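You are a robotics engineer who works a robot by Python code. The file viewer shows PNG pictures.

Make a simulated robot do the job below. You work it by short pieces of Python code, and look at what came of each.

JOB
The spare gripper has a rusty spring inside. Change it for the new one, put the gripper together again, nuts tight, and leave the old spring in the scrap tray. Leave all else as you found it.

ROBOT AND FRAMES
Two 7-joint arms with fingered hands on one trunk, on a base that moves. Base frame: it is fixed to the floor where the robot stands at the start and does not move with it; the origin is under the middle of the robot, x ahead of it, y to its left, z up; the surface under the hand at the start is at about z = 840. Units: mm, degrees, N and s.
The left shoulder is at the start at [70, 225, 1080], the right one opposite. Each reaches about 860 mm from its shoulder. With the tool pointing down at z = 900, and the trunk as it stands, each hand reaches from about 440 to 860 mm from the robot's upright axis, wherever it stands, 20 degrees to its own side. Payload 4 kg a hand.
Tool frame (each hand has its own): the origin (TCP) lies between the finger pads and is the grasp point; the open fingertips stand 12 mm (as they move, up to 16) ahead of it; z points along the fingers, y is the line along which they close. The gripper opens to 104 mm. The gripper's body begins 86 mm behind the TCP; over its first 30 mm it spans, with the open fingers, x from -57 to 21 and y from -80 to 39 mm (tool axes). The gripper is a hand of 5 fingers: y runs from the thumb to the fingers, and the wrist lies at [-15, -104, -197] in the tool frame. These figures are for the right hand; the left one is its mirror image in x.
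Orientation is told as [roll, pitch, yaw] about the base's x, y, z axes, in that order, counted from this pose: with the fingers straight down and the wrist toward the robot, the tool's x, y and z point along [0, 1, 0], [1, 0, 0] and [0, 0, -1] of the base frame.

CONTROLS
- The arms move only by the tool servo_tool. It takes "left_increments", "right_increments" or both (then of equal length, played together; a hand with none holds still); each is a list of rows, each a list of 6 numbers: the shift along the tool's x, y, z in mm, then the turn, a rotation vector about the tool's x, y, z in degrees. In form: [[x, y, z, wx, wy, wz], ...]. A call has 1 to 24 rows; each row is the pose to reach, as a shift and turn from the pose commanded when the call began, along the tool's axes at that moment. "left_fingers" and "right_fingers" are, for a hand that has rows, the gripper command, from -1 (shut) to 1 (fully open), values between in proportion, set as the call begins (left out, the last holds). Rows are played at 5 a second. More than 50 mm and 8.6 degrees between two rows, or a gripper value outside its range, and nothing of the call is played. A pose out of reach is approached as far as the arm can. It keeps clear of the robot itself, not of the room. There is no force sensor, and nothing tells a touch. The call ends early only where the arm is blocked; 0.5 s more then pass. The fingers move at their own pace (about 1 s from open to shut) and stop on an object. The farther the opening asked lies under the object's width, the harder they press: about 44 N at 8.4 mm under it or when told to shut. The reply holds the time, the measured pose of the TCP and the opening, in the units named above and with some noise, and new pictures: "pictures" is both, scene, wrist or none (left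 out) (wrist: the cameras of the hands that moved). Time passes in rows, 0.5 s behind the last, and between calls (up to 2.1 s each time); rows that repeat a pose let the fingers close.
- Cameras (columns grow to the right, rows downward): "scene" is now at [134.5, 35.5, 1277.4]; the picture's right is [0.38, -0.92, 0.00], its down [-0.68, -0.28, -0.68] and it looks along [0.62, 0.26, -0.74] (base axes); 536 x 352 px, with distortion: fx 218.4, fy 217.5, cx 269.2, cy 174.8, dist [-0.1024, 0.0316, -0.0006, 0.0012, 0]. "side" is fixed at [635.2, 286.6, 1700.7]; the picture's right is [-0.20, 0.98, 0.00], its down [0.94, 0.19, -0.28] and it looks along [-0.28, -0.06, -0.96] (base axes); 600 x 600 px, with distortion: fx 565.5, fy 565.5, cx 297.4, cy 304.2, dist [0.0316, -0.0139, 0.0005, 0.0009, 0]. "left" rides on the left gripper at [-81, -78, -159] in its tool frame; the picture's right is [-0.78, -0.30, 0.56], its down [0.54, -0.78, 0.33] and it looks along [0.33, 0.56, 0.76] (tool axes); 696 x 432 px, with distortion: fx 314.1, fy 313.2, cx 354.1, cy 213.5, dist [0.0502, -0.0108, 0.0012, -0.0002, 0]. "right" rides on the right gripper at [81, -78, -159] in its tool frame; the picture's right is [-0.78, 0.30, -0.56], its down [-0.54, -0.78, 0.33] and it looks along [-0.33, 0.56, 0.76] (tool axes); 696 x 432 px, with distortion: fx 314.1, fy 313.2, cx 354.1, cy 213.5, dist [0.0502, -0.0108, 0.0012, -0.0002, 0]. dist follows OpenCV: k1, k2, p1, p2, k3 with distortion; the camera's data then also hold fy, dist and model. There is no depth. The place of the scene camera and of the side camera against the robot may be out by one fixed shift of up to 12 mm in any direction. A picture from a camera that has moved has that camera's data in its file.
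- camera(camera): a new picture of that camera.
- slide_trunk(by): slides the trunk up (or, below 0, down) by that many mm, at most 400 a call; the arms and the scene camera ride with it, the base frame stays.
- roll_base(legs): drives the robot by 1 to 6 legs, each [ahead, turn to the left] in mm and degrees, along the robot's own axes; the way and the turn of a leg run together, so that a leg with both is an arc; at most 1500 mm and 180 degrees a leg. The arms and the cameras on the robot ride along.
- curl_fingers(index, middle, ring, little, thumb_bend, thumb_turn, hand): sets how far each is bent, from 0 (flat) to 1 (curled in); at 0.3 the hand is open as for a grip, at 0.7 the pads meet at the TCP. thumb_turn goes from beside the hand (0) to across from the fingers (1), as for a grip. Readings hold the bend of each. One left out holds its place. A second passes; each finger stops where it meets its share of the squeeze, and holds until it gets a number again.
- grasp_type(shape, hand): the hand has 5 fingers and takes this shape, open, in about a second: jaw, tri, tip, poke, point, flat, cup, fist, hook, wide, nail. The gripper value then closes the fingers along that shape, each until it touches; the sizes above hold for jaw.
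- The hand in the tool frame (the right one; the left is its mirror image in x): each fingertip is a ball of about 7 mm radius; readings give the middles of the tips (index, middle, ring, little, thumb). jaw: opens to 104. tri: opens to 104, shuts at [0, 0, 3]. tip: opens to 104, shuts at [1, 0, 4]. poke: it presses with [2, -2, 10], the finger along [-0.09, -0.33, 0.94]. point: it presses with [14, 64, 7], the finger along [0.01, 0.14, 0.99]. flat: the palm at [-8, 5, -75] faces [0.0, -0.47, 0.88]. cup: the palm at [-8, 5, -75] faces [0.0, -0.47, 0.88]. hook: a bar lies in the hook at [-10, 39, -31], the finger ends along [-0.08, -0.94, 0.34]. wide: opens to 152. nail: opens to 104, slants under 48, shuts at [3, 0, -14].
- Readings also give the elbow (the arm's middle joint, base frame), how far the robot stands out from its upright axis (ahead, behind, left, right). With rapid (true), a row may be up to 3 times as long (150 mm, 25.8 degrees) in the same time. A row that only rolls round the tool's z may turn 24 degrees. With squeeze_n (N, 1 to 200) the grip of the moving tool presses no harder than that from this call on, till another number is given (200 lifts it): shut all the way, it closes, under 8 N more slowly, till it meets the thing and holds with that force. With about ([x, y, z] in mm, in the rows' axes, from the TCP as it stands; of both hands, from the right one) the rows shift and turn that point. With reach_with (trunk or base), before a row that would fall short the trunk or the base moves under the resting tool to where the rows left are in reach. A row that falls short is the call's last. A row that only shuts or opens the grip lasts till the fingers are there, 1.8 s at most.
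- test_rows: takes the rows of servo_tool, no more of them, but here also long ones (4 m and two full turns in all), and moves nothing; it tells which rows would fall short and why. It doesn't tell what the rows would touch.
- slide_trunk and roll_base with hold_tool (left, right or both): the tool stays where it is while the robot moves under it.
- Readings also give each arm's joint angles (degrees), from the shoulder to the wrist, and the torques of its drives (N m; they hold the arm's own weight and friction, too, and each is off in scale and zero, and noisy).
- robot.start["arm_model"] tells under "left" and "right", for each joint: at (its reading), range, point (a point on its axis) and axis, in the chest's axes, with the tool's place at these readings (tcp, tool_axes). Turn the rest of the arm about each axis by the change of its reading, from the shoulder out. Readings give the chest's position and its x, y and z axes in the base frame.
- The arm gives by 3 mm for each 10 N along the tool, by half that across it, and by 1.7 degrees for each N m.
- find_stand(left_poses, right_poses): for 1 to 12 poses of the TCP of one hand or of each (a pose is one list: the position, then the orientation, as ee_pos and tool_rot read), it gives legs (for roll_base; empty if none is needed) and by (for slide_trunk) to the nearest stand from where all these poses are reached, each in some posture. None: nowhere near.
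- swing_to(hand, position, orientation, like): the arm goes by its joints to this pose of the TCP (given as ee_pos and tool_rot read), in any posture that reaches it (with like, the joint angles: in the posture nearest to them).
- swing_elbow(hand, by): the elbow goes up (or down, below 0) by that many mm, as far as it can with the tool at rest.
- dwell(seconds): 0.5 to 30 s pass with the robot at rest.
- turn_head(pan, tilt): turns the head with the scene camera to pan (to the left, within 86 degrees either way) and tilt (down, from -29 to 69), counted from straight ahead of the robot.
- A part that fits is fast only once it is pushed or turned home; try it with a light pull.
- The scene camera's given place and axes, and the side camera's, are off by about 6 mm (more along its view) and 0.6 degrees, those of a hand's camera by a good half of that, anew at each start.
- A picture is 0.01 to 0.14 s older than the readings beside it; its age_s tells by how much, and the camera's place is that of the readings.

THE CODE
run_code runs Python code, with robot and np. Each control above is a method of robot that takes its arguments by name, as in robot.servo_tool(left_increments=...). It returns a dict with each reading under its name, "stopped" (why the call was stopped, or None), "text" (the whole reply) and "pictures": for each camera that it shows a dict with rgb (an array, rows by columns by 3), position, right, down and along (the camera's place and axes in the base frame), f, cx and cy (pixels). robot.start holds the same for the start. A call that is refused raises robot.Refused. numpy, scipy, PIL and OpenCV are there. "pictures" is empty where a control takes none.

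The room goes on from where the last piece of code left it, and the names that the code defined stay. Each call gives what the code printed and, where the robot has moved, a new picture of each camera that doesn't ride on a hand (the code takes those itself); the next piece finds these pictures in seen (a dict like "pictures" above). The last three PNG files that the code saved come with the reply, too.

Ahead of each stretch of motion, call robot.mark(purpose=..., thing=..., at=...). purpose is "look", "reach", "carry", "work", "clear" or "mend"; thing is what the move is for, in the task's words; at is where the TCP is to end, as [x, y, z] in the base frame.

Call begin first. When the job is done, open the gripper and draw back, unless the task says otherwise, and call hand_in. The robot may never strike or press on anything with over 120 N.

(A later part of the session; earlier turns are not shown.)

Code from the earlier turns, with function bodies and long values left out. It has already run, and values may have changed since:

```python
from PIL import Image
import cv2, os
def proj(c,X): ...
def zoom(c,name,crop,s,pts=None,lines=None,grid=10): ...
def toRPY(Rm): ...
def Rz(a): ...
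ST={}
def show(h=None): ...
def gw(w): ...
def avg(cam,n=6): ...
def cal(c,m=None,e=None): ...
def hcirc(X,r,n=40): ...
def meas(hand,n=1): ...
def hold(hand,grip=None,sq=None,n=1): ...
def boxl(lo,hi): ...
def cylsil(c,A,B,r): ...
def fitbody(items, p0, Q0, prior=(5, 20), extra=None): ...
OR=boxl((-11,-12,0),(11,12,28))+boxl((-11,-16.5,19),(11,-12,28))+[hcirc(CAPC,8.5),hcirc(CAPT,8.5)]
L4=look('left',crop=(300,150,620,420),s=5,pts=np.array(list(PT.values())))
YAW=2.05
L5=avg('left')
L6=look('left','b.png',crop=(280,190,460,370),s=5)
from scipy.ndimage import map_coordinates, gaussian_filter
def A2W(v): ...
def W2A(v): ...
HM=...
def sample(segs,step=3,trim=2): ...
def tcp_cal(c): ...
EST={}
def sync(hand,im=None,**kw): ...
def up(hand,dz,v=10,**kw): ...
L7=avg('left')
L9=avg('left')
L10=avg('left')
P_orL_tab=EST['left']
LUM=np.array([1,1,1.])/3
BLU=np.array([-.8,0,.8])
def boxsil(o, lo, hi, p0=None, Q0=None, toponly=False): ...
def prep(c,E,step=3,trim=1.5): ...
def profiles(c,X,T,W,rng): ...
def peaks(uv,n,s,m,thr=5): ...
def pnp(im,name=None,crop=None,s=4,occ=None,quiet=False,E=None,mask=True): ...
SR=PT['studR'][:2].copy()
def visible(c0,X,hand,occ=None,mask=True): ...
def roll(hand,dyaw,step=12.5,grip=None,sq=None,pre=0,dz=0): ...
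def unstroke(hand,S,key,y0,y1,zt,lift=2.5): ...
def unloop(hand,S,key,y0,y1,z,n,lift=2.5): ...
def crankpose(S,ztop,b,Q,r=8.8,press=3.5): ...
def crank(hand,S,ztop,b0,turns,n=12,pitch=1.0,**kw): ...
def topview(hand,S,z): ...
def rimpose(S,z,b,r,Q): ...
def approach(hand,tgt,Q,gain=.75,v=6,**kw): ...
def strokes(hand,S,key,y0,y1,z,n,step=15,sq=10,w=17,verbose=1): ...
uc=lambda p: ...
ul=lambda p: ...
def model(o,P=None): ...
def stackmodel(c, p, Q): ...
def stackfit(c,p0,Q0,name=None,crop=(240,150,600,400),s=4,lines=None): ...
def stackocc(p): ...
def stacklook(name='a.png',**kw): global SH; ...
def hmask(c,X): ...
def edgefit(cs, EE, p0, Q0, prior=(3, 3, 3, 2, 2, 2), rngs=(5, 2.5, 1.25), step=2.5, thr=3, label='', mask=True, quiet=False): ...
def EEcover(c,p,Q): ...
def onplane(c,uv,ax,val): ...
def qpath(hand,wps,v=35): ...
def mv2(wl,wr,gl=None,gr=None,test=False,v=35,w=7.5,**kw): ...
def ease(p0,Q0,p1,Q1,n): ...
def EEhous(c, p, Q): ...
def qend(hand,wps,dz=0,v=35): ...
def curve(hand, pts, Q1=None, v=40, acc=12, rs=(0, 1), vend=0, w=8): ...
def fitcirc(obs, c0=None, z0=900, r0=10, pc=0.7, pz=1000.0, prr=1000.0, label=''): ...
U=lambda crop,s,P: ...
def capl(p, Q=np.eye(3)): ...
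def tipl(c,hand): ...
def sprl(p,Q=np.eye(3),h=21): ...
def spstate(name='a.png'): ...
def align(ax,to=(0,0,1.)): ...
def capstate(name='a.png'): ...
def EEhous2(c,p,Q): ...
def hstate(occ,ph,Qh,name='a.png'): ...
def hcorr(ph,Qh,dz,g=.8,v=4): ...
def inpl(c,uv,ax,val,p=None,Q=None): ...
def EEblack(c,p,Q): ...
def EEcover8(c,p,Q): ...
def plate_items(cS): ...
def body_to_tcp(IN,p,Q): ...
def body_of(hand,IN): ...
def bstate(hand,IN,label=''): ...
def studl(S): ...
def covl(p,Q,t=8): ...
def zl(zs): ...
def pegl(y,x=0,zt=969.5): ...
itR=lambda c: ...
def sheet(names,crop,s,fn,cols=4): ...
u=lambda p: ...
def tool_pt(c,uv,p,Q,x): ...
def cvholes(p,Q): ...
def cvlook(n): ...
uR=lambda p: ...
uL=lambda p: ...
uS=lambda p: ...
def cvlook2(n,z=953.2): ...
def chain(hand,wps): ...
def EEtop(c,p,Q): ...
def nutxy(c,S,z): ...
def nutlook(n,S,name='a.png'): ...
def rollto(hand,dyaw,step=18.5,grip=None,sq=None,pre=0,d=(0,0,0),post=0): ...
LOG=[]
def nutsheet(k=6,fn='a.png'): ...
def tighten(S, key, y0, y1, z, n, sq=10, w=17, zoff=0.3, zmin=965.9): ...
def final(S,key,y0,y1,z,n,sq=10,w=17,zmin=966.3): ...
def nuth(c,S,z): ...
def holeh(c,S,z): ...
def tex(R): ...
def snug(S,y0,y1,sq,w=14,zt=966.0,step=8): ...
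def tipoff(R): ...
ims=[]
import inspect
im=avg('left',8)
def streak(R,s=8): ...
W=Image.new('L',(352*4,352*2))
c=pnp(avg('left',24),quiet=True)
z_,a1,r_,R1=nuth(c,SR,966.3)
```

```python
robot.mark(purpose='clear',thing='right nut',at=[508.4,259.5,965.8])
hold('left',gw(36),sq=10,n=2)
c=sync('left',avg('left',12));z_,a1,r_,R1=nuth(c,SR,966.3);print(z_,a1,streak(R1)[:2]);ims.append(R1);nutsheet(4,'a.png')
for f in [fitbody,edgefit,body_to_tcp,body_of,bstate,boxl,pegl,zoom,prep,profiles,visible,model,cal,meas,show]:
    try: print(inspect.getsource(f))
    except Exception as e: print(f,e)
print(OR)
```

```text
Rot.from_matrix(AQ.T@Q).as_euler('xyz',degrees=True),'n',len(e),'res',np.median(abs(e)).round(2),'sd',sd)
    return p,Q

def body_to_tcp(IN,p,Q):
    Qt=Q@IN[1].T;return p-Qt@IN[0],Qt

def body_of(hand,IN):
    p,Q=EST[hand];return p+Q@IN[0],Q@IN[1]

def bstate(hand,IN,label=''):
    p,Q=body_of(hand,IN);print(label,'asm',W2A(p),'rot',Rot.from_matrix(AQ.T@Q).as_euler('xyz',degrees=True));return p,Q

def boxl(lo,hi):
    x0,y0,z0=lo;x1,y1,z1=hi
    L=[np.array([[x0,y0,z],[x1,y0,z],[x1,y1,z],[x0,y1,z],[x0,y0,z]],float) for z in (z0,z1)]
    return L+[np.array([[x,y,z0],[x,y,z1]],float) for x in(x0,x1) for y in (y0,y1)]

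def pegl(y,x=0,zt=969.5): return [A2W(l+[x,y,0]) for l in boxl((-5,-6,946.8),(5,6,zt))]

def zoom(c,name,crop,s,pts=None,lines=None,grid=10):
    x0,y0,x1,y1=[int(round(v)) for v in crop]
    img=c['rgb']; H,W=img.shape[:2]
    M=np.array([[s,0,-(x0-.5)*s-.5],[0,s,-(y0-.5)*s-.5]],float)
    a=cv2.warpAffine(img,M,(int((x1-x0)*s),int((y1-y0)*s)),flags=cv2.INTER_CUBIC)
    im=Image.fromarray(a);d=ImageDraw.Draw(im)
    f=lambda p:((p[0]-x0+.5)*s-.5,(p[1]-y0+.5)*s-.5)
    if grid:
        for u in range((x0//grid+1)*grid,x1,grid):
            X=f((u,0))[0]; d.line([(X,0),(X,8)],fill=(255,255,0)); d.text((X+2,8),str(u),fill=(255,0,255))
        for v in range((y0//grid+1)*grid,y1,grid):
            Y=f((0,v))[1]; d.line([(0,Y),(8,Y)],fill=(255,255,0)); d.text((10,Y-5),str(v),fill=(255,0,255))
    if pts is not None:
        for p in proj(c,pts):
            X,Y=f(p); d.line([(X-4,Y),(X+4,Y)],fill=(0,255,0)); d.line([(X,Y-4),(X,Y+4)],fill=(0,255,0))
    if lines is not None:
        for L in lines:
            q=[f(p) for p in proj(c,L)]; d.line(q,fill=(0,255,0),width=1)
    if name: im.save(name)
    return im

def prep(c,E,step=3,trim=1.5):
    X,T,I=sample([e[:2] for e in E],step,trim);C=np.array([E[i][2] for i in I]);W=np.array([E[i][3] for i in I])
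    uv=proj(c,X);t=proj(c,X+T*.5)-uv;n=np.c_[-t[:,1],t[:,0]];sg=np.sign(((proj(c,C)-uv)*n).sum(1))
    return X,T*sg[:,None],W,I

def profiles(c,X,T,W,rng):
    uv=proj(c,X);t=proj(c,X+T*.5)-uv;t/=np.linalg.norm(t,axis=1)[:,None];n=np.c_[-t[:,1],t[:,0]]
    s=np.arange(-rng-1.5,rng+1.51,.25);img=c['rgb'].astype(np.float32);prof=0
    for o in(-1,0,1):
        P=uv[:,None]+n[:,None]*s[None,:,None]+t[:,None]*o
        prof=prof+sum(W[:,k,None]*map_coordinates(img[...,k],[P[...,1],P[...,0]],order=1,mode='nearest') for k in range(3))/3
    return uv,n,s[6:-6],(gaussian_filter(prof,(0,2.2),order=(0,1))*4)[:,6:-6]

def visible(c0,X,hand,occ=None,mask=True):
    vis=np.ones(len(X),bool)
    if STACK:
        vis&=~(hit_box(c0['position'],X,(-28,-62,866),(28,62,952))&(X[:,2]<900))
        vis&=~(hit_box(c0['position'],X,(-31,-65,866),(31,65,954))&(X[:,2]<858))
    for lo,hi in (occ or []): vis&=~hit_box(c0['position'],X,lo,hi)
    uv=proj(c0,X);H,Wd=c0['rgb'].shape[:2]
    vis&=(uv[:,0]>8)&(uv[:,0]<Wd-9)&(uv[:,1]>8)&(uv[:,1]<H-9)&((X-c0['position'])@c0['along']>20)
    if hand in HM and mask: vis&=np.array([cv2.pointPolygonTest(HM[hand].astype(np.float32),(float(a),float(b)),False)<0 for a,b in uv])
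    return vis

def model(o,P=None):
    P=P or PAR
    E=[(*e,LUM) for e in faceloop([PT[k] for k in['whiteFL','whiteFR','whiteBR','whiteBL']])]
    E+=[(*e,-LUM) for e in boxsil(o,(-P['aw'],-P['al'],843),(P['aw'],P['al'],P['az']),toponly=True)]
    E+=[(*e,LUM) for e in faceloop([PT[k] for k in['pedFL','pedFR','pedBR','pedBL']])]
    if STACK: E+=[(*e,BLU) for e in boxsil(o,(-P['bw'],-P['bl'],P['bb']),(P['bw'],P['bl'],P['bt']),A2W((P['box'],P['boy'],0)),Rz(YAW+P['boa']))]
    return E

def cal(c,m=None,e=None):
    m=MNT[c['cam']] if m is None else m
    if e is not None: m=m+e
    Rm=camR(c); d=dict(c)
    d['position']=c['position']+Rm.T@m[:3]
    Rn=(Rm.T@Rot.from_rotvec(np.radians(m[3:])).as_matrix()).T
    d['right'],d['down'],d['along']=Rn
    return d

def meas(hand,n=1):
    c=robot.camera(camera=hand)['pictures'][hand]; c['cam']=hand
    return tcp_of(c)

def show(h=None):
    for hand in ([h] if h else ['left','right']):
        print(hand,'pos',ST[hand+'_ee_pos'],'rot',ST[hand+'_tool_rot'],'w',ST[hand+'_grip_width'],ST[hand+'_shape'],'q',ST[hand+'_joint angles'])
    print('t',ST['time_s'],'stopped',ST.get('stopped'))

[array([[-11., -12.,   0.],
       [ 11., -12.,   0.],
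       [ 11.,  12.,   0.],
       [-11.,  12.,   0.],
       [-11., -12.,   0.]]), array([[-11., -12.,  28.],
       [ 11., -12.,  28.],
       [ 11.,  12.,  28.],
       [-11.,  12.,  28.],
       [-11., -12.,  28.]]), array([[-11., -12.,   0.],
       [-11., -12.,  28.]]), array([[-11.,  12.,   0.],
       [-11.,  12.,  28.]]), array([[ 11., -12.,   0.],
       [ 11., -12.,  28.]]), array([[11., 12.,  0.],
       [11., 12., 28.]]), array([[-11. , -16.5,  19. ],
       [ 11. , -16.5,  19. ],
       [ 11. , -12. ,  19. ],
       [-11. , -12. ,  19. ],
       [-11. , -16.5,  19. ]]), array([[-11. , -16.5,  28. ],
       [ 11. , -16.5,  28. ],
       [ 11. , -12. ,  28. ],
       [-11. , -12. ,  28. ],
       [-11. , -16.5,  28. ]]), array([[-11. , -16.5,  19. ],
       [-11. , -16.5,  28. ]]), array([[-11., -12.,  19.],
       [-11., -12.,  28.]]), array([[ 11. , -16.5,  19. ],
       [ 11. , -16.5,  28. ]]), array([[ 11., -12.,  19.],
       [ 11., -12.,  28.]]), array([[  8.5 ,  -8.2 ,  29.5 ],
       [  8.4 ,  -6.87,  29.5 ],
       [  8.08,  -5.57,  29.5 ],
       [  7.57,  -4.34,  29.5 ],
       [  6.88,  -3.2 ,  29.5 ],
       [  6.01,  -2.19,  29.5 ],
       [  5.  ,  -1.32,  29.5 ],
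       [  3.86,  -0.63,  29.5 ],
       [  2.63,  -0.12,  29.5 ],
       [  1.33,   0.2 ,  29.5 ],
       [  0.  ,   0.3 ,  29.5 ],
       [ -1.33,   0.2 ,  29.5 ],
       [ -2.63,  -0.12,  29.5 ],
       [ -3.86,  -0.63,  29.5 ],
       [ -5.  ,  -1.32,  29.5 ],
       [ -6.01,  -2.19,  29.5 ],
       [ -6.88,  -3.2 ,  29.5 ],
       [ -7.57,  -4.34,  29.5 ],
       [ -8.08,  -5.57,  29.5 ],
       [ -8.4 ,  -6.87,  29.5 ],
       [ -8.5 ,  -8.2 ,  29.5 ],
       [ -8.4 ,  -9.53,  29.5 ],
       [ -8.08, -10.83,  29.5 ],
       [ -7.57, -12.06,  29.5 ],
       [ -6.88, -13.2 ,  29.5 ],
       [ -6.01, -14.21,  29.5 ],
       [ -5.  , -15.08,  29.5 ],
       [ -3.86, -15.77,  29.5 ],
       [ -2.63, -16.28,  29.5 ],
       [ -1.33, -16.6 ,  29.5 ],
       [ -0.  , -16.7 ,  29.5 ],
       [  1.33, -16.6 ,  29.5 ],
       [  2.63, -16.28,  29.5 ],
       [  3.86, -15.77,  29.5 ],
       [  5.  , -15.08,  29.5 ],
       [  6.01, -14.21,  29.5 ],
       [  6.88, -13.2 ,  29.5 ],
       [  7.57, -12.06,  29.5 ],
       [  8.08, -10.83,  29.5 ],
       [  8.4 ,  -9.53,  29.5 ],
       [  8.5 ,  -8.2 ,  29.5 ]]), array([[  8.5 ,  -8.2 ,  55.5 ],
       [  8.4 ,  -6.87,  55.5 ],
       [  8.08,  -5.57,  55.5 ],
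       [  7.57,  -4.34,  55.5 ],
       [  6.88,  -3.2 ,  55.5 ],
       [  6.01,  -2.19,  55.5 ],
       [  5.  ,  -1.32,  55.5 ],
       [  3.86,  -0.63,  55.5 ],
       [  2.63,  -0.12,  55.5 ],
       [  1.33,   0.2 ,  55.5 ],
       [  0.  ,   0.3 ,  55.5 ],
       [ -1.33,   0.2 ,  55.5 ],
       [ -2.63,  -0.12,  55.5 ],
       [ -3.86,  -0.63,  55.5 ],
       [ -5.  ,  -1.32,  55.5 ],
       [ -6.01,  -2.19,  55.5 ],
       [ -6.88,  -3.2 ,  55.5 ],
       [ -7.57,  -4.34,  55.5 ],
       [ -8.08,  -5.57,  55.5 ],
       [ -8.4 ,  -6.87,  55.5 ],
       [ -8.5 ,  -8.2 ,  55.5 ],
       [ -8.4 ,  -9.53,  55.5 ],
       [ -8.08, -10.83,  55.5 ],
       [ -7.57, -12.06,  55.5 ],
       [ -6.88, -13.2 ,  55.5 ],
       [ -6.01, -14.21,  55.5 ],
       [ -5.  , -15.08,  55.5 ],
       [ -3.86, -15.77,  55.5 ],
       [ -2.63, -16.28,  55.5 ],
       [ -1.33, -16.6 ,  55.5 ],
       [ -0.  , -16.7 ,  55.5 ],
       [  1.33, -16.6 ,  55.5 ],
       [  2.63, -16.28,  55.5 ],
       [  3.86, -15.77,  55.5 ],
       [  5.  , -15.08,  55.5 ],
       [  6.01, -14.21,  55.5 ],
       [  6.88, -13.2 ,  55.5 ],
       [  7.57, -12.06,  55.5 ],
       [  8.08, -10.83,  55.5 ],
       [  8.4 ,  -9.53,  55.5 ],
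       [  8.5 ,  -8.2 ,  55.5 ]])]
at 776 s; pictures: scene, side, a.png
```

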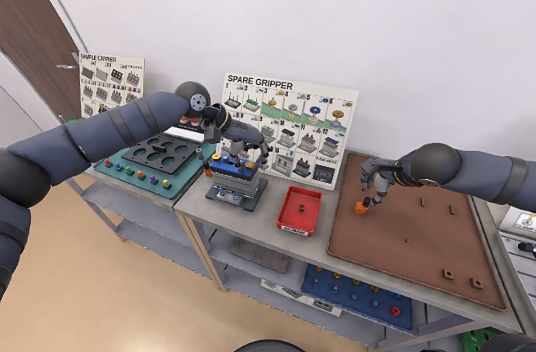

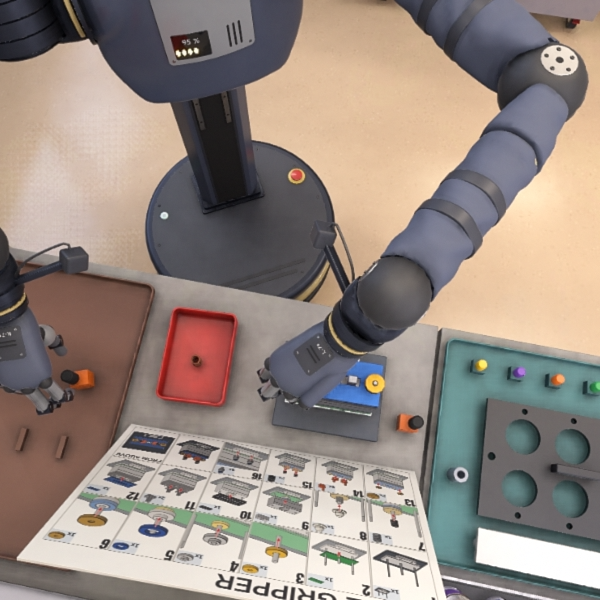

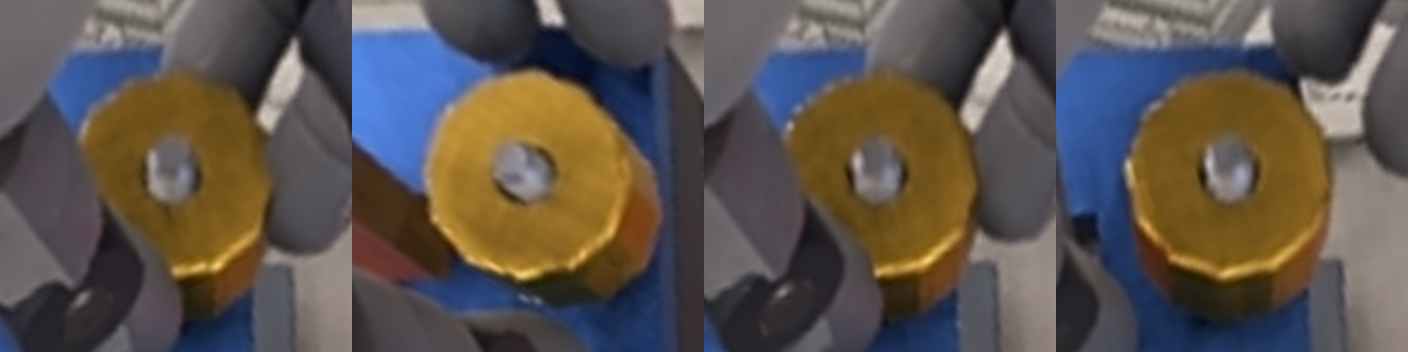

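```python
print(EST['left'][0],toRPY(EST['left'][1]),z_,a1)
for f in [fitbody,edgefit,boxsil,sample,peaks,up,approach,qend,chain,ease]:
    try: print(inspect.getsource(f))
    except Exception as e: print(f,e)
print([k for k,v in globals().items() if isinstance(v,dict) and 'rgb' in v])
print(P_orL_tab)
```

```text
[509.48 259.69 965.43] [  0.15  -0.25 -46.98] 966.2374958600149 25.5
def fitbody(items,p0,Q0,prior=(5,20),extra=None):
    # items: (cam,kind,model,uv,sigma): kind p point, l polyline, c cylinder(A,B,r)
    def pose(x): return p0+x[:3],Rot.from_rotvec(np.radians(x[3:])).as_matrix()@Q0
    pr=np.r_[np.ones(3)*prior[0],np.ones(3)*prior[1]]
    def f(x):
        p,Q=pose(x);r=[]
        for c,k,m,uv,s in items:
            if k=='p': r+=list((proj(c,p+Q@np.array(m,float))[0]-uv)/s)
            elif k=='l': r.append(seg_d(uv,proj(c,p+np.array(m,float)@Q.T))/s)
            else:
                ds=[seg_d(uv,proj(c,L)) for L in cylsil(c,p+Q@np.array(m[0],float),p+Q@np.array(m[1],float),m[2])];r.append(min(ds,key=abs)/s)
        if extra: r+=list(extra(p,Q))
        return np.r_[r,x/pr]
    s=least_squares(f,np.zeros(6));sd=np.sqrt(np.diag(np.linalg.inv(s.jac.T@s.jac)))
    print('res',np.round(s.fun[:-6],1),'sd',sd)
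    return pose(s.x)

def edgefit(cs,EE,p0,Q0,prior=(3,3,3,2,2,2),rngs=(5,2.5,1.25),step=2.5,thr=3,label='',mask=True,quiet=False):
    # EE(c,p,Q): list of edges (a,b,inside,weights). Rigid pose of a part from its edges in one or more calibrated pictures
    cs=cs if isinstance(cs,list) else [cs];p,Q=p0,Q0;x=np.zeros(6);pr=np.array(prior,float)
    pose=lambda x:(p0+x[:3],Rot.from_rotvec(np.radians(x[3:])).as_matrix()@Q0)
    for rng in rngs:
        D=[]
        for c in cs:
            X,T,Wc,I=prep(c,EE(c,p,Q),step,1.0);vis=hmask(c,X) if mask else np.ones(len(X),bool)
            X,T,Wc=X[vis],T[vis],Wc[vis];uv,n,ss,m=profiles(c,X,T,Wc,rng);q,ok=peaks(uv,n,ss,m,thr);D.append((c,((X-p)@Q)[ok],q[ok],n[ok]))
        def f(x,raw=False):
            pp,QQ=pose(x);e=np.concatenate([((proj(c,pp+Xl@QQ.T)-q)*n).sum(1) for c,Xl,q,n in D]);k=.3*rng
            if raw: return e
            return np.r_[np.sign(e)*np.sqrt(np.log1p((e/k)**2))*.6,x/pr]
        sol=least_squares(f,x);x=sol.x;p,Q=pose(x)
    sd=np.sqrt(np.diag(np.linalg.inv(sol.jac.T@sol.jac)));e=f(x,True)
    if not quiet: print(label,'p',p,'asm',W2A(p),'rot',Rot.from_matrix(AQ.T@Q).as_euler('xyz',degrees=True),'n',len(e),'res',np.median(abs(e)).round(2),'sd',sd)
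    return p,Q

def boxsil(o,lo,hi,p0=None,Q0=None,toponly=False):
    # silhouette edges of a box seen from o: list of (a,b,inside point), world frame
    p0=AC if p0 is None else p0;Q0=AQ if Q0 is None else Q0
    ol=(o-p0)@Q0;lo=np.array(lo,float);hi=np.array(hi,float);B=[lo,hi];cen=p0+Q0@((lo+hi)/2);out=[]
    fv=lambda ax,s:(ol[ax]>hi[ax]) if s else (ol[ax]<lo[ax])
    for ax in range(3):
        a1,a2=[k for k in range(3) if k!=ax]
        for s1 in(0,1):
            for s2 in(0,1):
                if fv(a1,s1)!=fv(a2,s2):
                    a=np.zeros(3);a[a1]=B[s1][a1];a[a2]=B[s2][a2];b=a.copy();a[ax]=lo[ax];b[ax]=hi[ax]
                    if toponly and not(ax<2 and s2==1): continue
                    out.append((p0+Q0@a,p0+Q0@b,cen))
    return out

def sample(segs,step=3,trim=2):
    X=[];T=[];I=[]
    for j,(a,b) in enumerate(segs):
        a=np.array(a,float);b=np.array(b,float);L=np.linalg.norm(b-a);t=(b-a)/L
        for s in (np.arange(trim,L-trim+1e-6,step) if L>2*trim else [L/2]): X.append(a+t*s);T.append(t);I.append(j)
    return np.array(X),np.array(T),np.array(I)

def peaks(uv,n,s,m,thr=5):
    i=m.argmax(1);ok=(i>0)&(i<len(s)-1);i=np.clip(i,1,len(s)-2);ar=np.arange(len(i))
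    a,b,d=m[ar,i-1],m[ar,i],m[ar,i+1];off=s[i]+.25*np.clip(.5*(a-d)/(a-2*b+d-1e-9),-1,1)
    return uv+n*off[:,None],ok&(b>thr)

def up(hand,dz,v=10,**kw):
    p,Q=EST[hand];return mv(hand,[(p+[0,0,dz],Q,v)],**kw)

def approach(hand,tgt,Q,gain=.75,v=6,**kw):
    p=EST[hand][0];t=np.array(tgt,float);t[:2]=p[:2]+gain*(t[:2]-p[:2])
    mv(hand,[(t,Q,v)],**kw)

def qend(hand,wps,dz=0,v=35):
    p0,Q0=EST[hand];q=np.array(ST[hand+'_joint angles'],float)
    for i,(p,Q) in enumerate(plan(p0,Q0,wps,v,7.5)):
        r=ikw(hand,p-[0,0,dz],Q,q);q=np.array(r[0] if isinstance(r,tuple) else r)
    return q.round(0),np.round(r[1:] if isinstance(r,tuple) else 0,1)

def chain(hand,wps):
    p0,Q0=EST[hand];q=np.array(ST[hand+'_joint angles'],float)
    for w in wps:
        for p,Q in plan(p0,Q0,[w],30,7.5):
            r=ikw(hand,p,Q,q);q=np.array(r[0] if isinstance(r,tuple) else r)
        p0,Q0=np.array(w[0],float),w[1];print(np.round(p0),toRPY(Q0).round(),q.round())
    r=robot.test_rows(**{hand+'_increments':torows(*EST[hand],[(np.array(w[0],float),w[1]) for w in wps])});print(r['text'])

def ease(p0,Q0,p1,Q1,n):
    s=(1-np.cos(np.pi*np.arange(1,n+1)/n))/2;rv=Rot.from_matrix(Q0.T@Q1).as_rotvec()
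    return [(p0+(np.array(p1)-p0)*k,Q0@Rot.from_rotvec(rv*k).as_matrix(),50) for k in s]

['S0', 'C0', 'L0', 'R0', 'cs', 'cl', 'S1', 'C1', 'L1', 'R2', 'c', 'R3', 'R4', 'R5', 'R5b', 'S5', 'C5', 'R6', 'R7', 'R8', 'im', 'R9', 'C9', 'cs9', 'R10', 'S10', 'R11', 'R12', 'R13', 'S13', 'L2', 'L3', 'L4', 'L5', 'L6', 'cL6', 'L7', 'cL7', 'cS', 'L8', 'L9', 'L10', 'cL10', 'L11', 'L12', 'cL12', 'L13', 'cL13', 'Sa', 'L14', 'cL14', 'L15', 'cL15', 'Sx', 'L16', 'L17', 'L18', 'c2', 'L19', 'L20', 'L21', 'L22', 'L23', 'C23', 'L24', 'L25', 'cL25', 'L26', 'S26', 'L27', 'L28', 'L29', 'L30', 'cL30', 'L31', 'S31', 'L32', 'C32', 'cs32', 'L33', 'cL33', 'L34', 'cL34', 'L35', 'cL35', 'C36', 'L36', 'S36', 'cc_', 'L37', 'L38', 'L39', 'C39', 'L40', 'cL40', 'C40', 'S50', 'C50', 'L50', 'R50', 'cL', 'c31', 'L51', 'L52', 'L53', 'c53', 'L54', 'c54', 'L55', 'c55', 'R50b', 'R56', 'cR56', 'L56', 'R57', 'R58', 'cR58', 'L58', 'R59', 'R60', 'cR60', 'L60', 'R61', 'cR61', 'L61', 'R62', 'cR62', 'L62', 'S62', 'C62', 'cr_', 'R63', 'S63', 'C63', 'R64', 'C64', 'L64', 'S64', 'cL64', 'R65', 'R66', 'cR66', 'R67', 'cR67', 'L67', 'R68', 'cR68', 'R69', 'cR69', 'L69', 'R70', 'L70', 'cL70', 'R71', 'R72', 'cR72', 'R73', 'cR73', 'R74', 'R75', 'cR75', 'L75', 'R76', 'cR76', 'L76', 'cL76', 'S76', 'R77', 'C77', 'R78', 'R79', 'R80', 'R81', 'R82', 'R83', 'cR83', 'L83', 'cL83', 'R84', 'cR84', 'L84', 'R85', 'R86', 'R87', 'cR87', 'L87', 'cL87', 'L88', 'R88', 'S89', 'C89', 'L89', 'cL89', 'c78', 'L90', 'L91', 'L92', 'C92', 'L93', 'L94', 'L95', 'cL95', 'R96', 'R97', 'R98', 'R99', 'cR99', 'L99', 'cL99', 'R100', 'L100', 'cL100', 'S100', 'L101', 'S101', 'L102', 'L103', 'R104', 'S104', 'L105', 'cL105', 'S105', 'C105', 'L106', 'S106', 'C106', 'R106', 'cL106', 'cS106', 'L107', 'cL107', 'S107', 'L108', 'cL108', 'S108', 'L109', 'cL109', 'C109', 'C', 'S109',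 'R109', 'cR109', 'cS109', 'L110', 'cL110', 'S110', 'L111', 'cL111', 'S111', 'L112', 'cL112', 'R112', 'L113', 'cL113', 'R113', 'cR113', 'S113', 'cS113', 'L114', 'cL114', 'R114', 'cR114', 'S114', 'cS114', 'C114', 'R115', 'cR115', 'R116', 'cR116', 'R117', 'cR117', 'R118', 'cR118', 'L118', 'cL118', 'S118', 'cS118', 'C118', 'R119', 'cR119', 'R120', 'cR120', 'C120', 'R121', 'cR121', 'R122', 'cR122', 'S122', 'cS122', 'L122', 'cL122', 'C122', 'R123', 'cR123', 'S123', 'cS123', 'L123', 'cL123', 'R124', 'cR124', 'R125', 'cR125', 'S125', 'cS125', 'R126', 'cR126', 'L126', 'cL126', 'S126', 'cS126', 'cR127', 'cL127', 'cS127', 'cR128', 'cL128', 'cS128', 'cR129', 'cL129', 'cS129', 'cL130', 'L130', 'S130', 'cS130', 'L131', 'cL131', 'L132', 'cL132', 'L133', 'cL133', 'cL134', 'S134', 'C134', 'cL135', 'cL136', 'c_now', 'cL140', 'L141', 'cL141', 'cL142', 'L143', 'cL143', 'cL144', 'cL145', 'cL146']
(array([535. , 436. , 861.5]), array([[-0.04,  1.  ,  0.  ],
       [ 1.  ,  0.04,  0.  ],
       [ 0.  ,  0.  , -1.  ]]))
at 776 s; pictures: none, as the robot has not moved
```

```python
def grid(imgs,fn,nc=2):
    w=max(i.size[0] for i in imgs);h=max(i.size[1] for i in imgs);W=Image.new('RGB',(w*nc,h*((len(imgs)+nc-1)//nc)))
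    for k,i in enumerate(imgs): W.paste(i,((k%nc)*w,(k//nc)*h))
    W.save(fn)
grid([Image.fromarray(x['rgb']) for x in (L4,L5,L6,L7,L9,L10)],'a.png')
S150=avg('side',16);cS150=pnp(S150,occ=[(( 440,200,940),(560,315,1100))],mask=False)
zoom(cS150,'b.png',(325,350,445,450),10,lines=pegl(23,.5))
C150=avg('scene',16);zoom(cal(C150),'c.png',(185,130,285,215),10)
```

```text
pnp side n 172 / 335 med|res| 0.16 d [ 0.12  0.11 -0.29 -0.01  0.01 -0.01]
at 776 s; pictures: a.png, b.png, c.png
```

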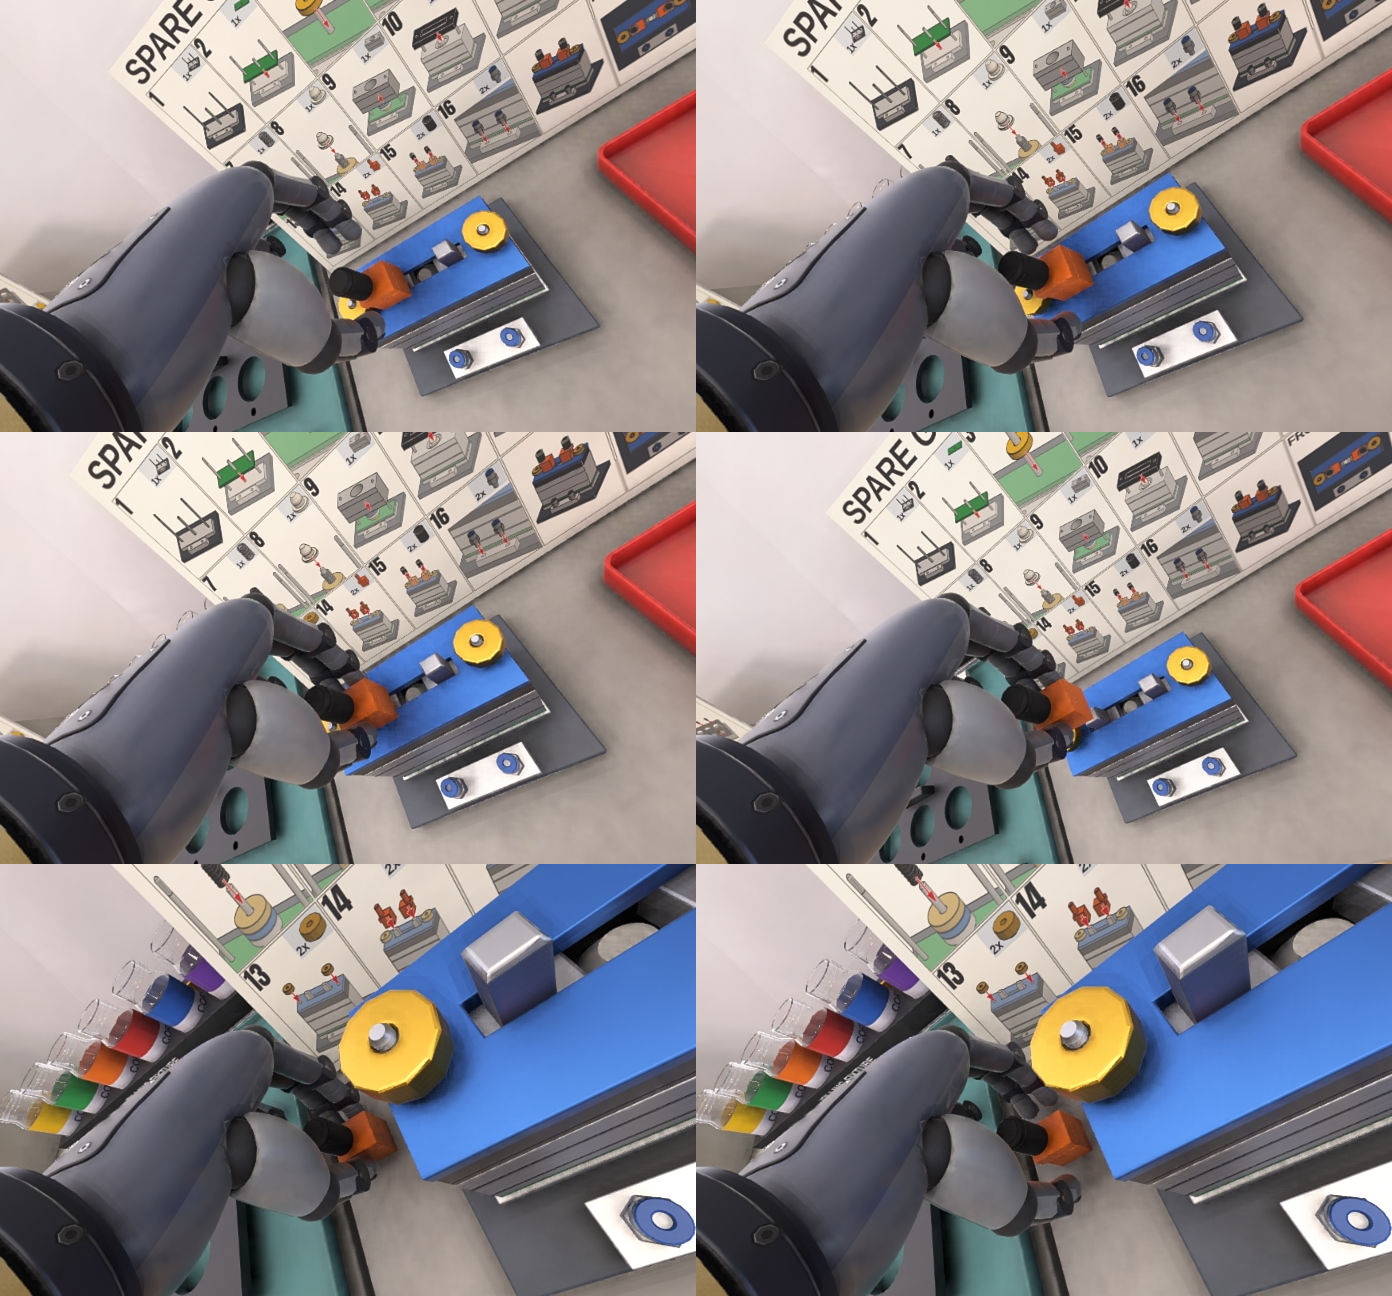

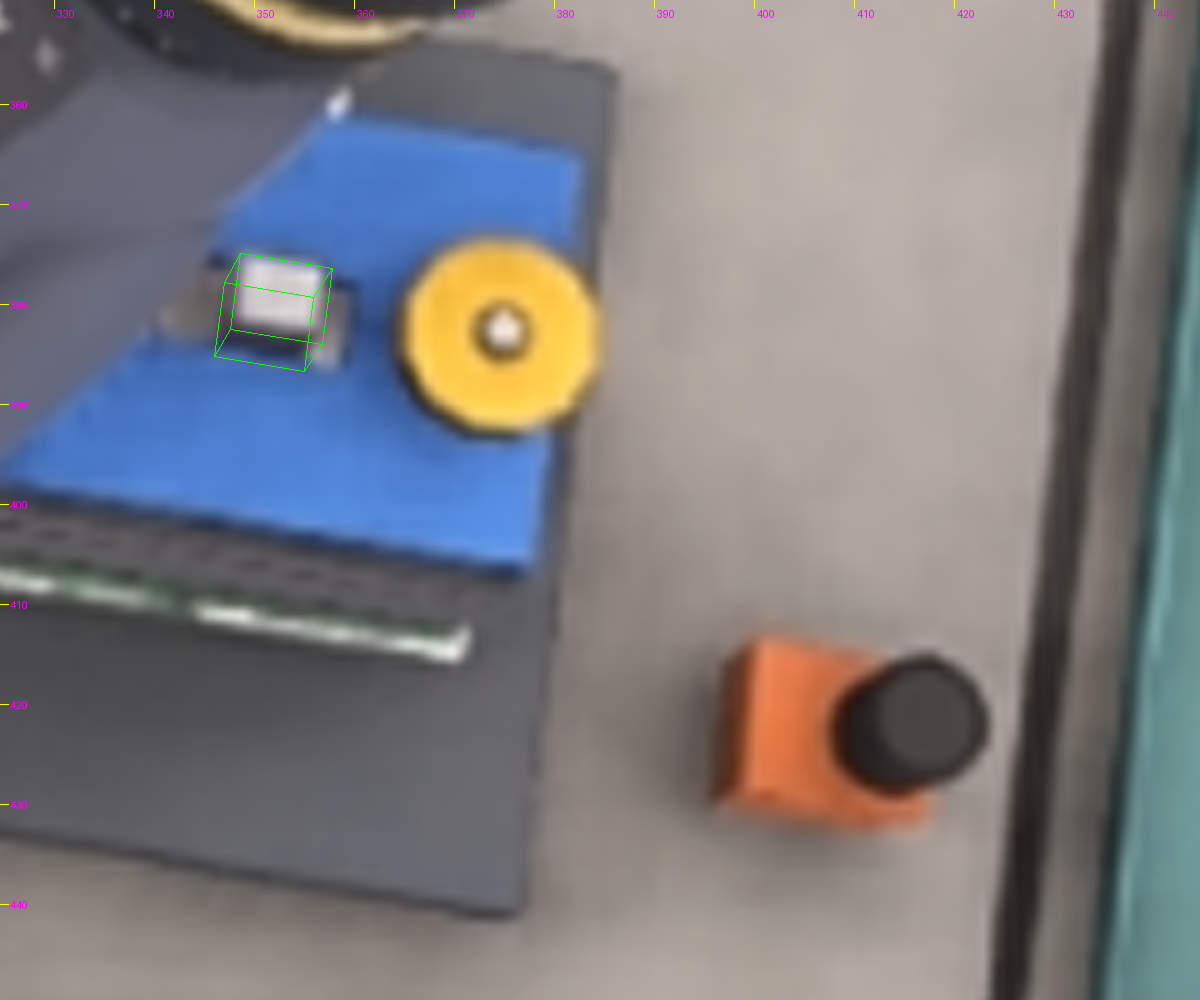

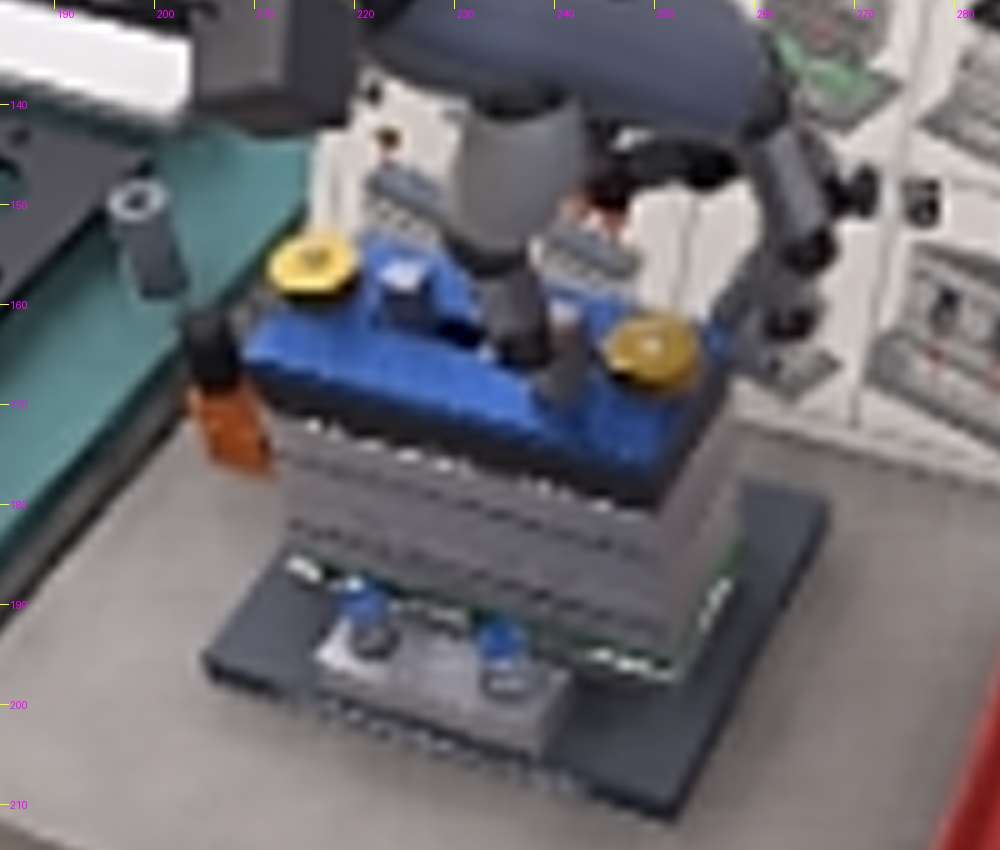

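```python
def orl(p,Q): return [p+l@Q.T for l in OR]
cL5=pnp(L5);cL6=pnp(L6);cL4=pnp(L4);cL7=pnp(L7)
for c in (cL4,cL5,cL6,cL7): p,Q=tcp_cal(c);print(p,toRPY(Q),W2A(p))
pS=A2W((0,23.5,953.5));QS=Rz(YAW+180)
grid([zoom(c,None,(295,235,415,335),6,lines=orl(pS,QS)) for c in (cL4,cL5)]+[zoom(c,None,(295,235,415,335),6) for c in (cL4,cL5)],'a.png')
```

```text
pnp left n 233 / 242 med|res| 0.13 d [-1.7  -0.68 -1.3   0.03 -0.04 -0.01]
pnp left n 234 / 243 med|res| 0.12 d [-0.38  0.75 -0.45  0.05 -0.06 -0.04]
pnp left n 254 / 263 med|res| 0.11 d [-0.58  0.5  -0.9   0.03 -0.06 -0.03]
pnp left n 256 / 269 med|res| 0.12 d [-1.05 -0.27 -0.86  0.   -0.05 -0.05]
[ 507.37  336.96 1003.11] [ 0.19 -0.02  2.04] [   1.76   25.43 1003.11]
[506.52 341.57 973.83] [0.17 0.   1.94] [  1.07  30.07 973.83]
[506.29 341.42 974.48] [ 0.14 -0.01  2.  ] [  0.84  29.93 974.48]
[ 505.45  339.39 1018.43] [ 0.25 -0.02  2.07] [  -0.08   27.93 1018.43]
at 776 s; pictures: a.png
```

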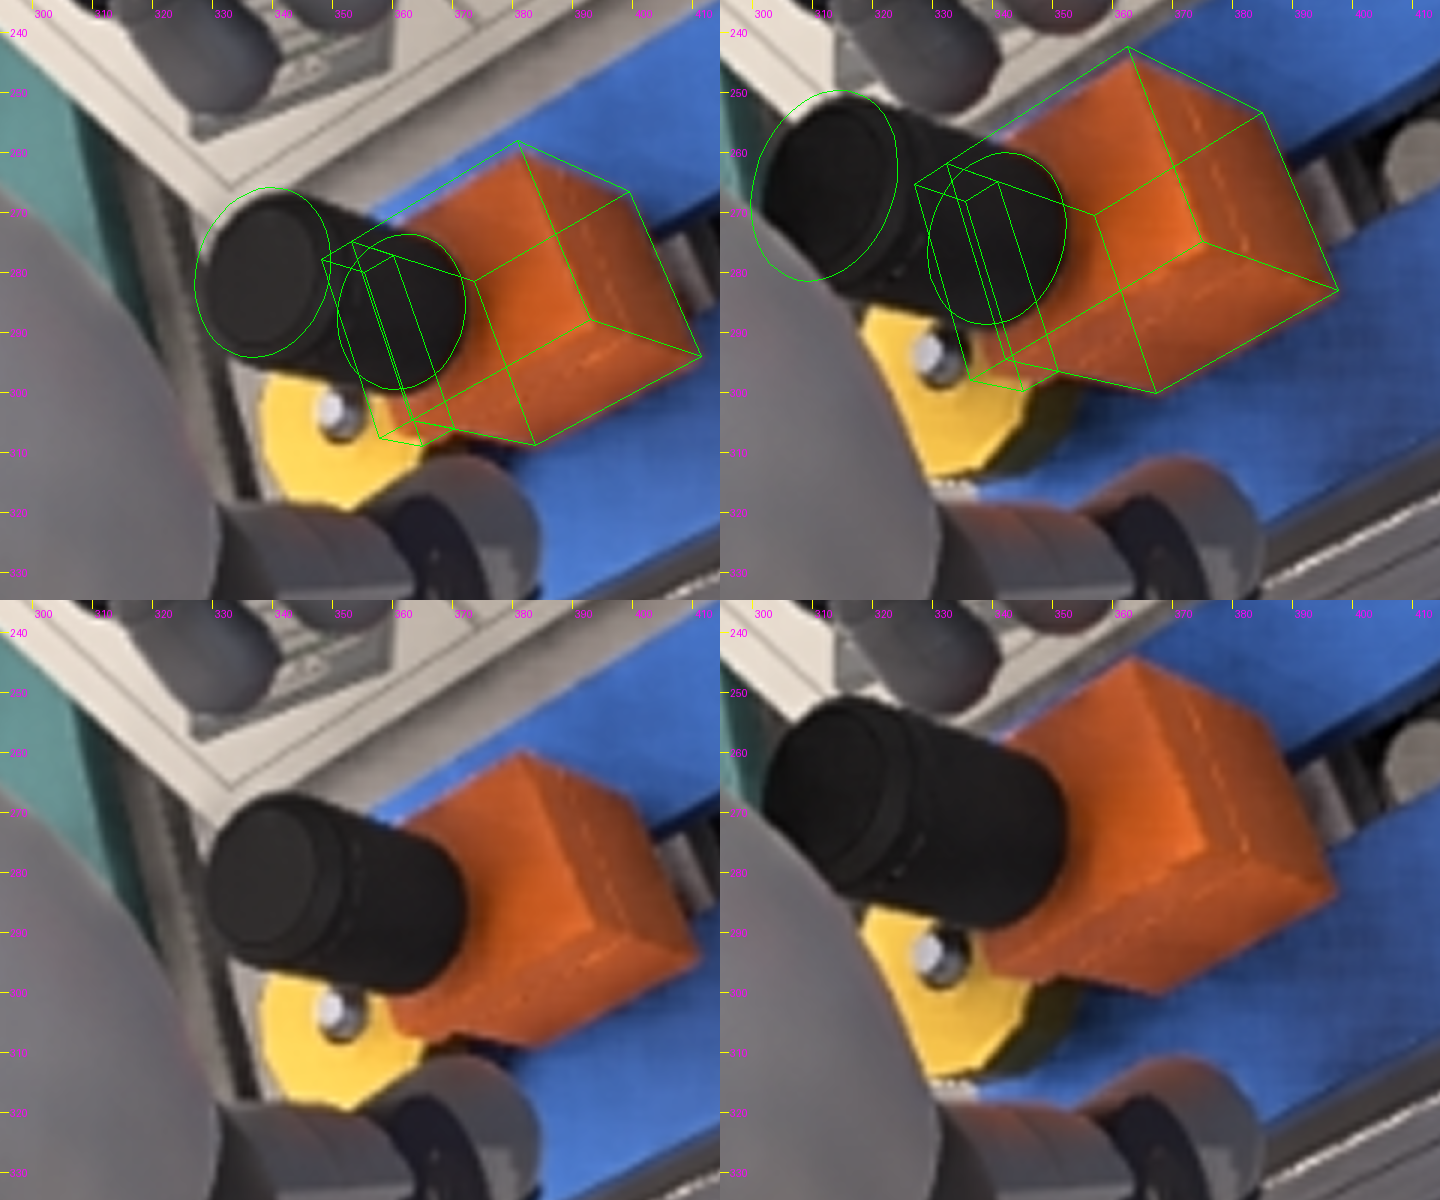

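```python
print(LUM,BLU,HM)
ORG=np.array([.7,0,-.7])
OP=dict(hx=11.,yi=12.,yo=-12.,zt=27.3,yl=-15.5,zl=19.,cy=-8.2,cr=8.5,cz=54.)
def orE(c,p,Q,P=None,cap=True):
    P=P or OP;o=(c['position']-p)@Q;sx=np.sign(o[0]);hx,yi,yo,zt=P['hx'],P['yi'],P['yo'],P['zt'];E=[];w=lambda v:p+Q@np.array(v,float);cen=w((0,0,14))
    for a,b,cn in boxsil(c['position'],(-hx,yo,0),(hx,yi,zt),p,Q):
        al,bl=(a-p)@Q,(b-p)@Q
        if abs(al[1]-yo)<.01 and abs(bl[1]-yo)<.01:
            if abs(al[2]-bl[2])>1: E.append((a,w((al[0],yo,12)),cen,ORG))
            elif al[2]>1: E.append((w((al[0],P['yl'],zt)),w((bl[0],P['yl'],zt)),cen,ORG))
        else: E.append((a,b,cen,ORG))
    top=w((0,0,zt));R_=np.array([.6,.4,0])
    if o[1]>yi+10: E.append((w((-hx,yi,zt)),w((hx,yi,zt)),top,R_))
    if abs(o[0])>hx+10: E.append((w((sx*hx,yi,zt)),w((sx*hx,-2,zt)),top,R_))
    A,B=w((0,P['cy'],zt+1.5)),w((0,P['cy'],P['cz']));ax=B-A;ax/=np.linalg.norm(ax)
    ring=[A+(Q@[np.cos(t),np.sin(t),0])*(P['cr']+1.2)+k*(B-A)*1.05 for t in np.linspace(0,6.28,24) for k in (0,1)]
    hull=cv2.convexHull(proj(c,np.array(ring)).astype(np.float32));out=[]
    for a,b,cn,W in E:
        n=max(1,int(round(np.linalg.norm((b-a))/2.0)))
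        for k in range(1 if n>4 else 0,n-1 if n>4 else n):
            a1,b1=a+(b-a)*k/n,a+(b-a)*(k+1)/n;u=proj(c,(a1+b1)/2)[0]
            if cv2.pointPolygonTest(hull,(float(u[0]),float(u[1])),False)<0: out.append((a1,b1,cn,W))
    if cap:
        for L in cylsil(c,A+ax*1,B-ax*5,P['cr']):
            for k in range(8): out.append((L[0]+(L[1]-L[0])*k/8,L[0]+(L[1]-L[0])*(k+1)/8,(A+B)/2,-LUM))
    return out
def orl(p,Q,P=None):
    P=P or OP
    L=boxl((-P['hx'],P['yo'],0),(P['hx'],P['yi'],P['zt']))+boxl((-P['hx'],P['yl'],P['zl']),(P['hx'],P['yo'],P['zt']))+[hcirc(np.array([0,P['cy'],z]),P['cr']) for z in (P['zt']+1.5,P['cz'])]
    return [p+l@Q.T for l in L]
pSeat,QSeat=edgefit([cL4,cL5],orE,pS,QS,prior=(2,2,.5,.3,.3,1),rngs=(3,2,1.25),mask=False,label='seat')
grid([zoom(c,None,(295,235,415,335),6,lines=[np.array(e[:2]) for e in orE(c,pSeat,QSeat)]) for c in (cL4,cL5)]+[zoom(c,None,(295,235,415,335),6,lines=orl(pSeat,QSeat)) for c in (cL4,cL5)],'a.png')
```

```text
[0.33 0.33 0.33] [-0.8  0.   0.8] {'right': array([[696, 432],
       [545, 432],
       [505, 395],
       [462, 335],
       [385, 375],
       [320, 362],
       [305, 330],
       [315, 290],
       [325, 240],
       [340, 195],
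       [375, 170],
       [440, 160],
       [530, 200],
       [625, 290],
       [696, 285]]), 'left': array([[  0, 432],
       [150, 432],
       [195, 395],
       [235, 335],
       [320, 380],
       [385, 362],
       [395, 330],
       [385, 290],
       [375, 240],
       [358, 195],
       [325, 168],
       [255, 152],
       [165, 200],
       [ 70, 290],
       [  0, 285]])}
seat p [505.46 335.35 952.91] asm [ -0.21  23.89 952.91] rot [  0.06   0.2  179.77] n 142 res 0.22 sd [0.17 0.18 0.41 0.21 0.2  0.48]
at 776 s; pictures: a.png
```

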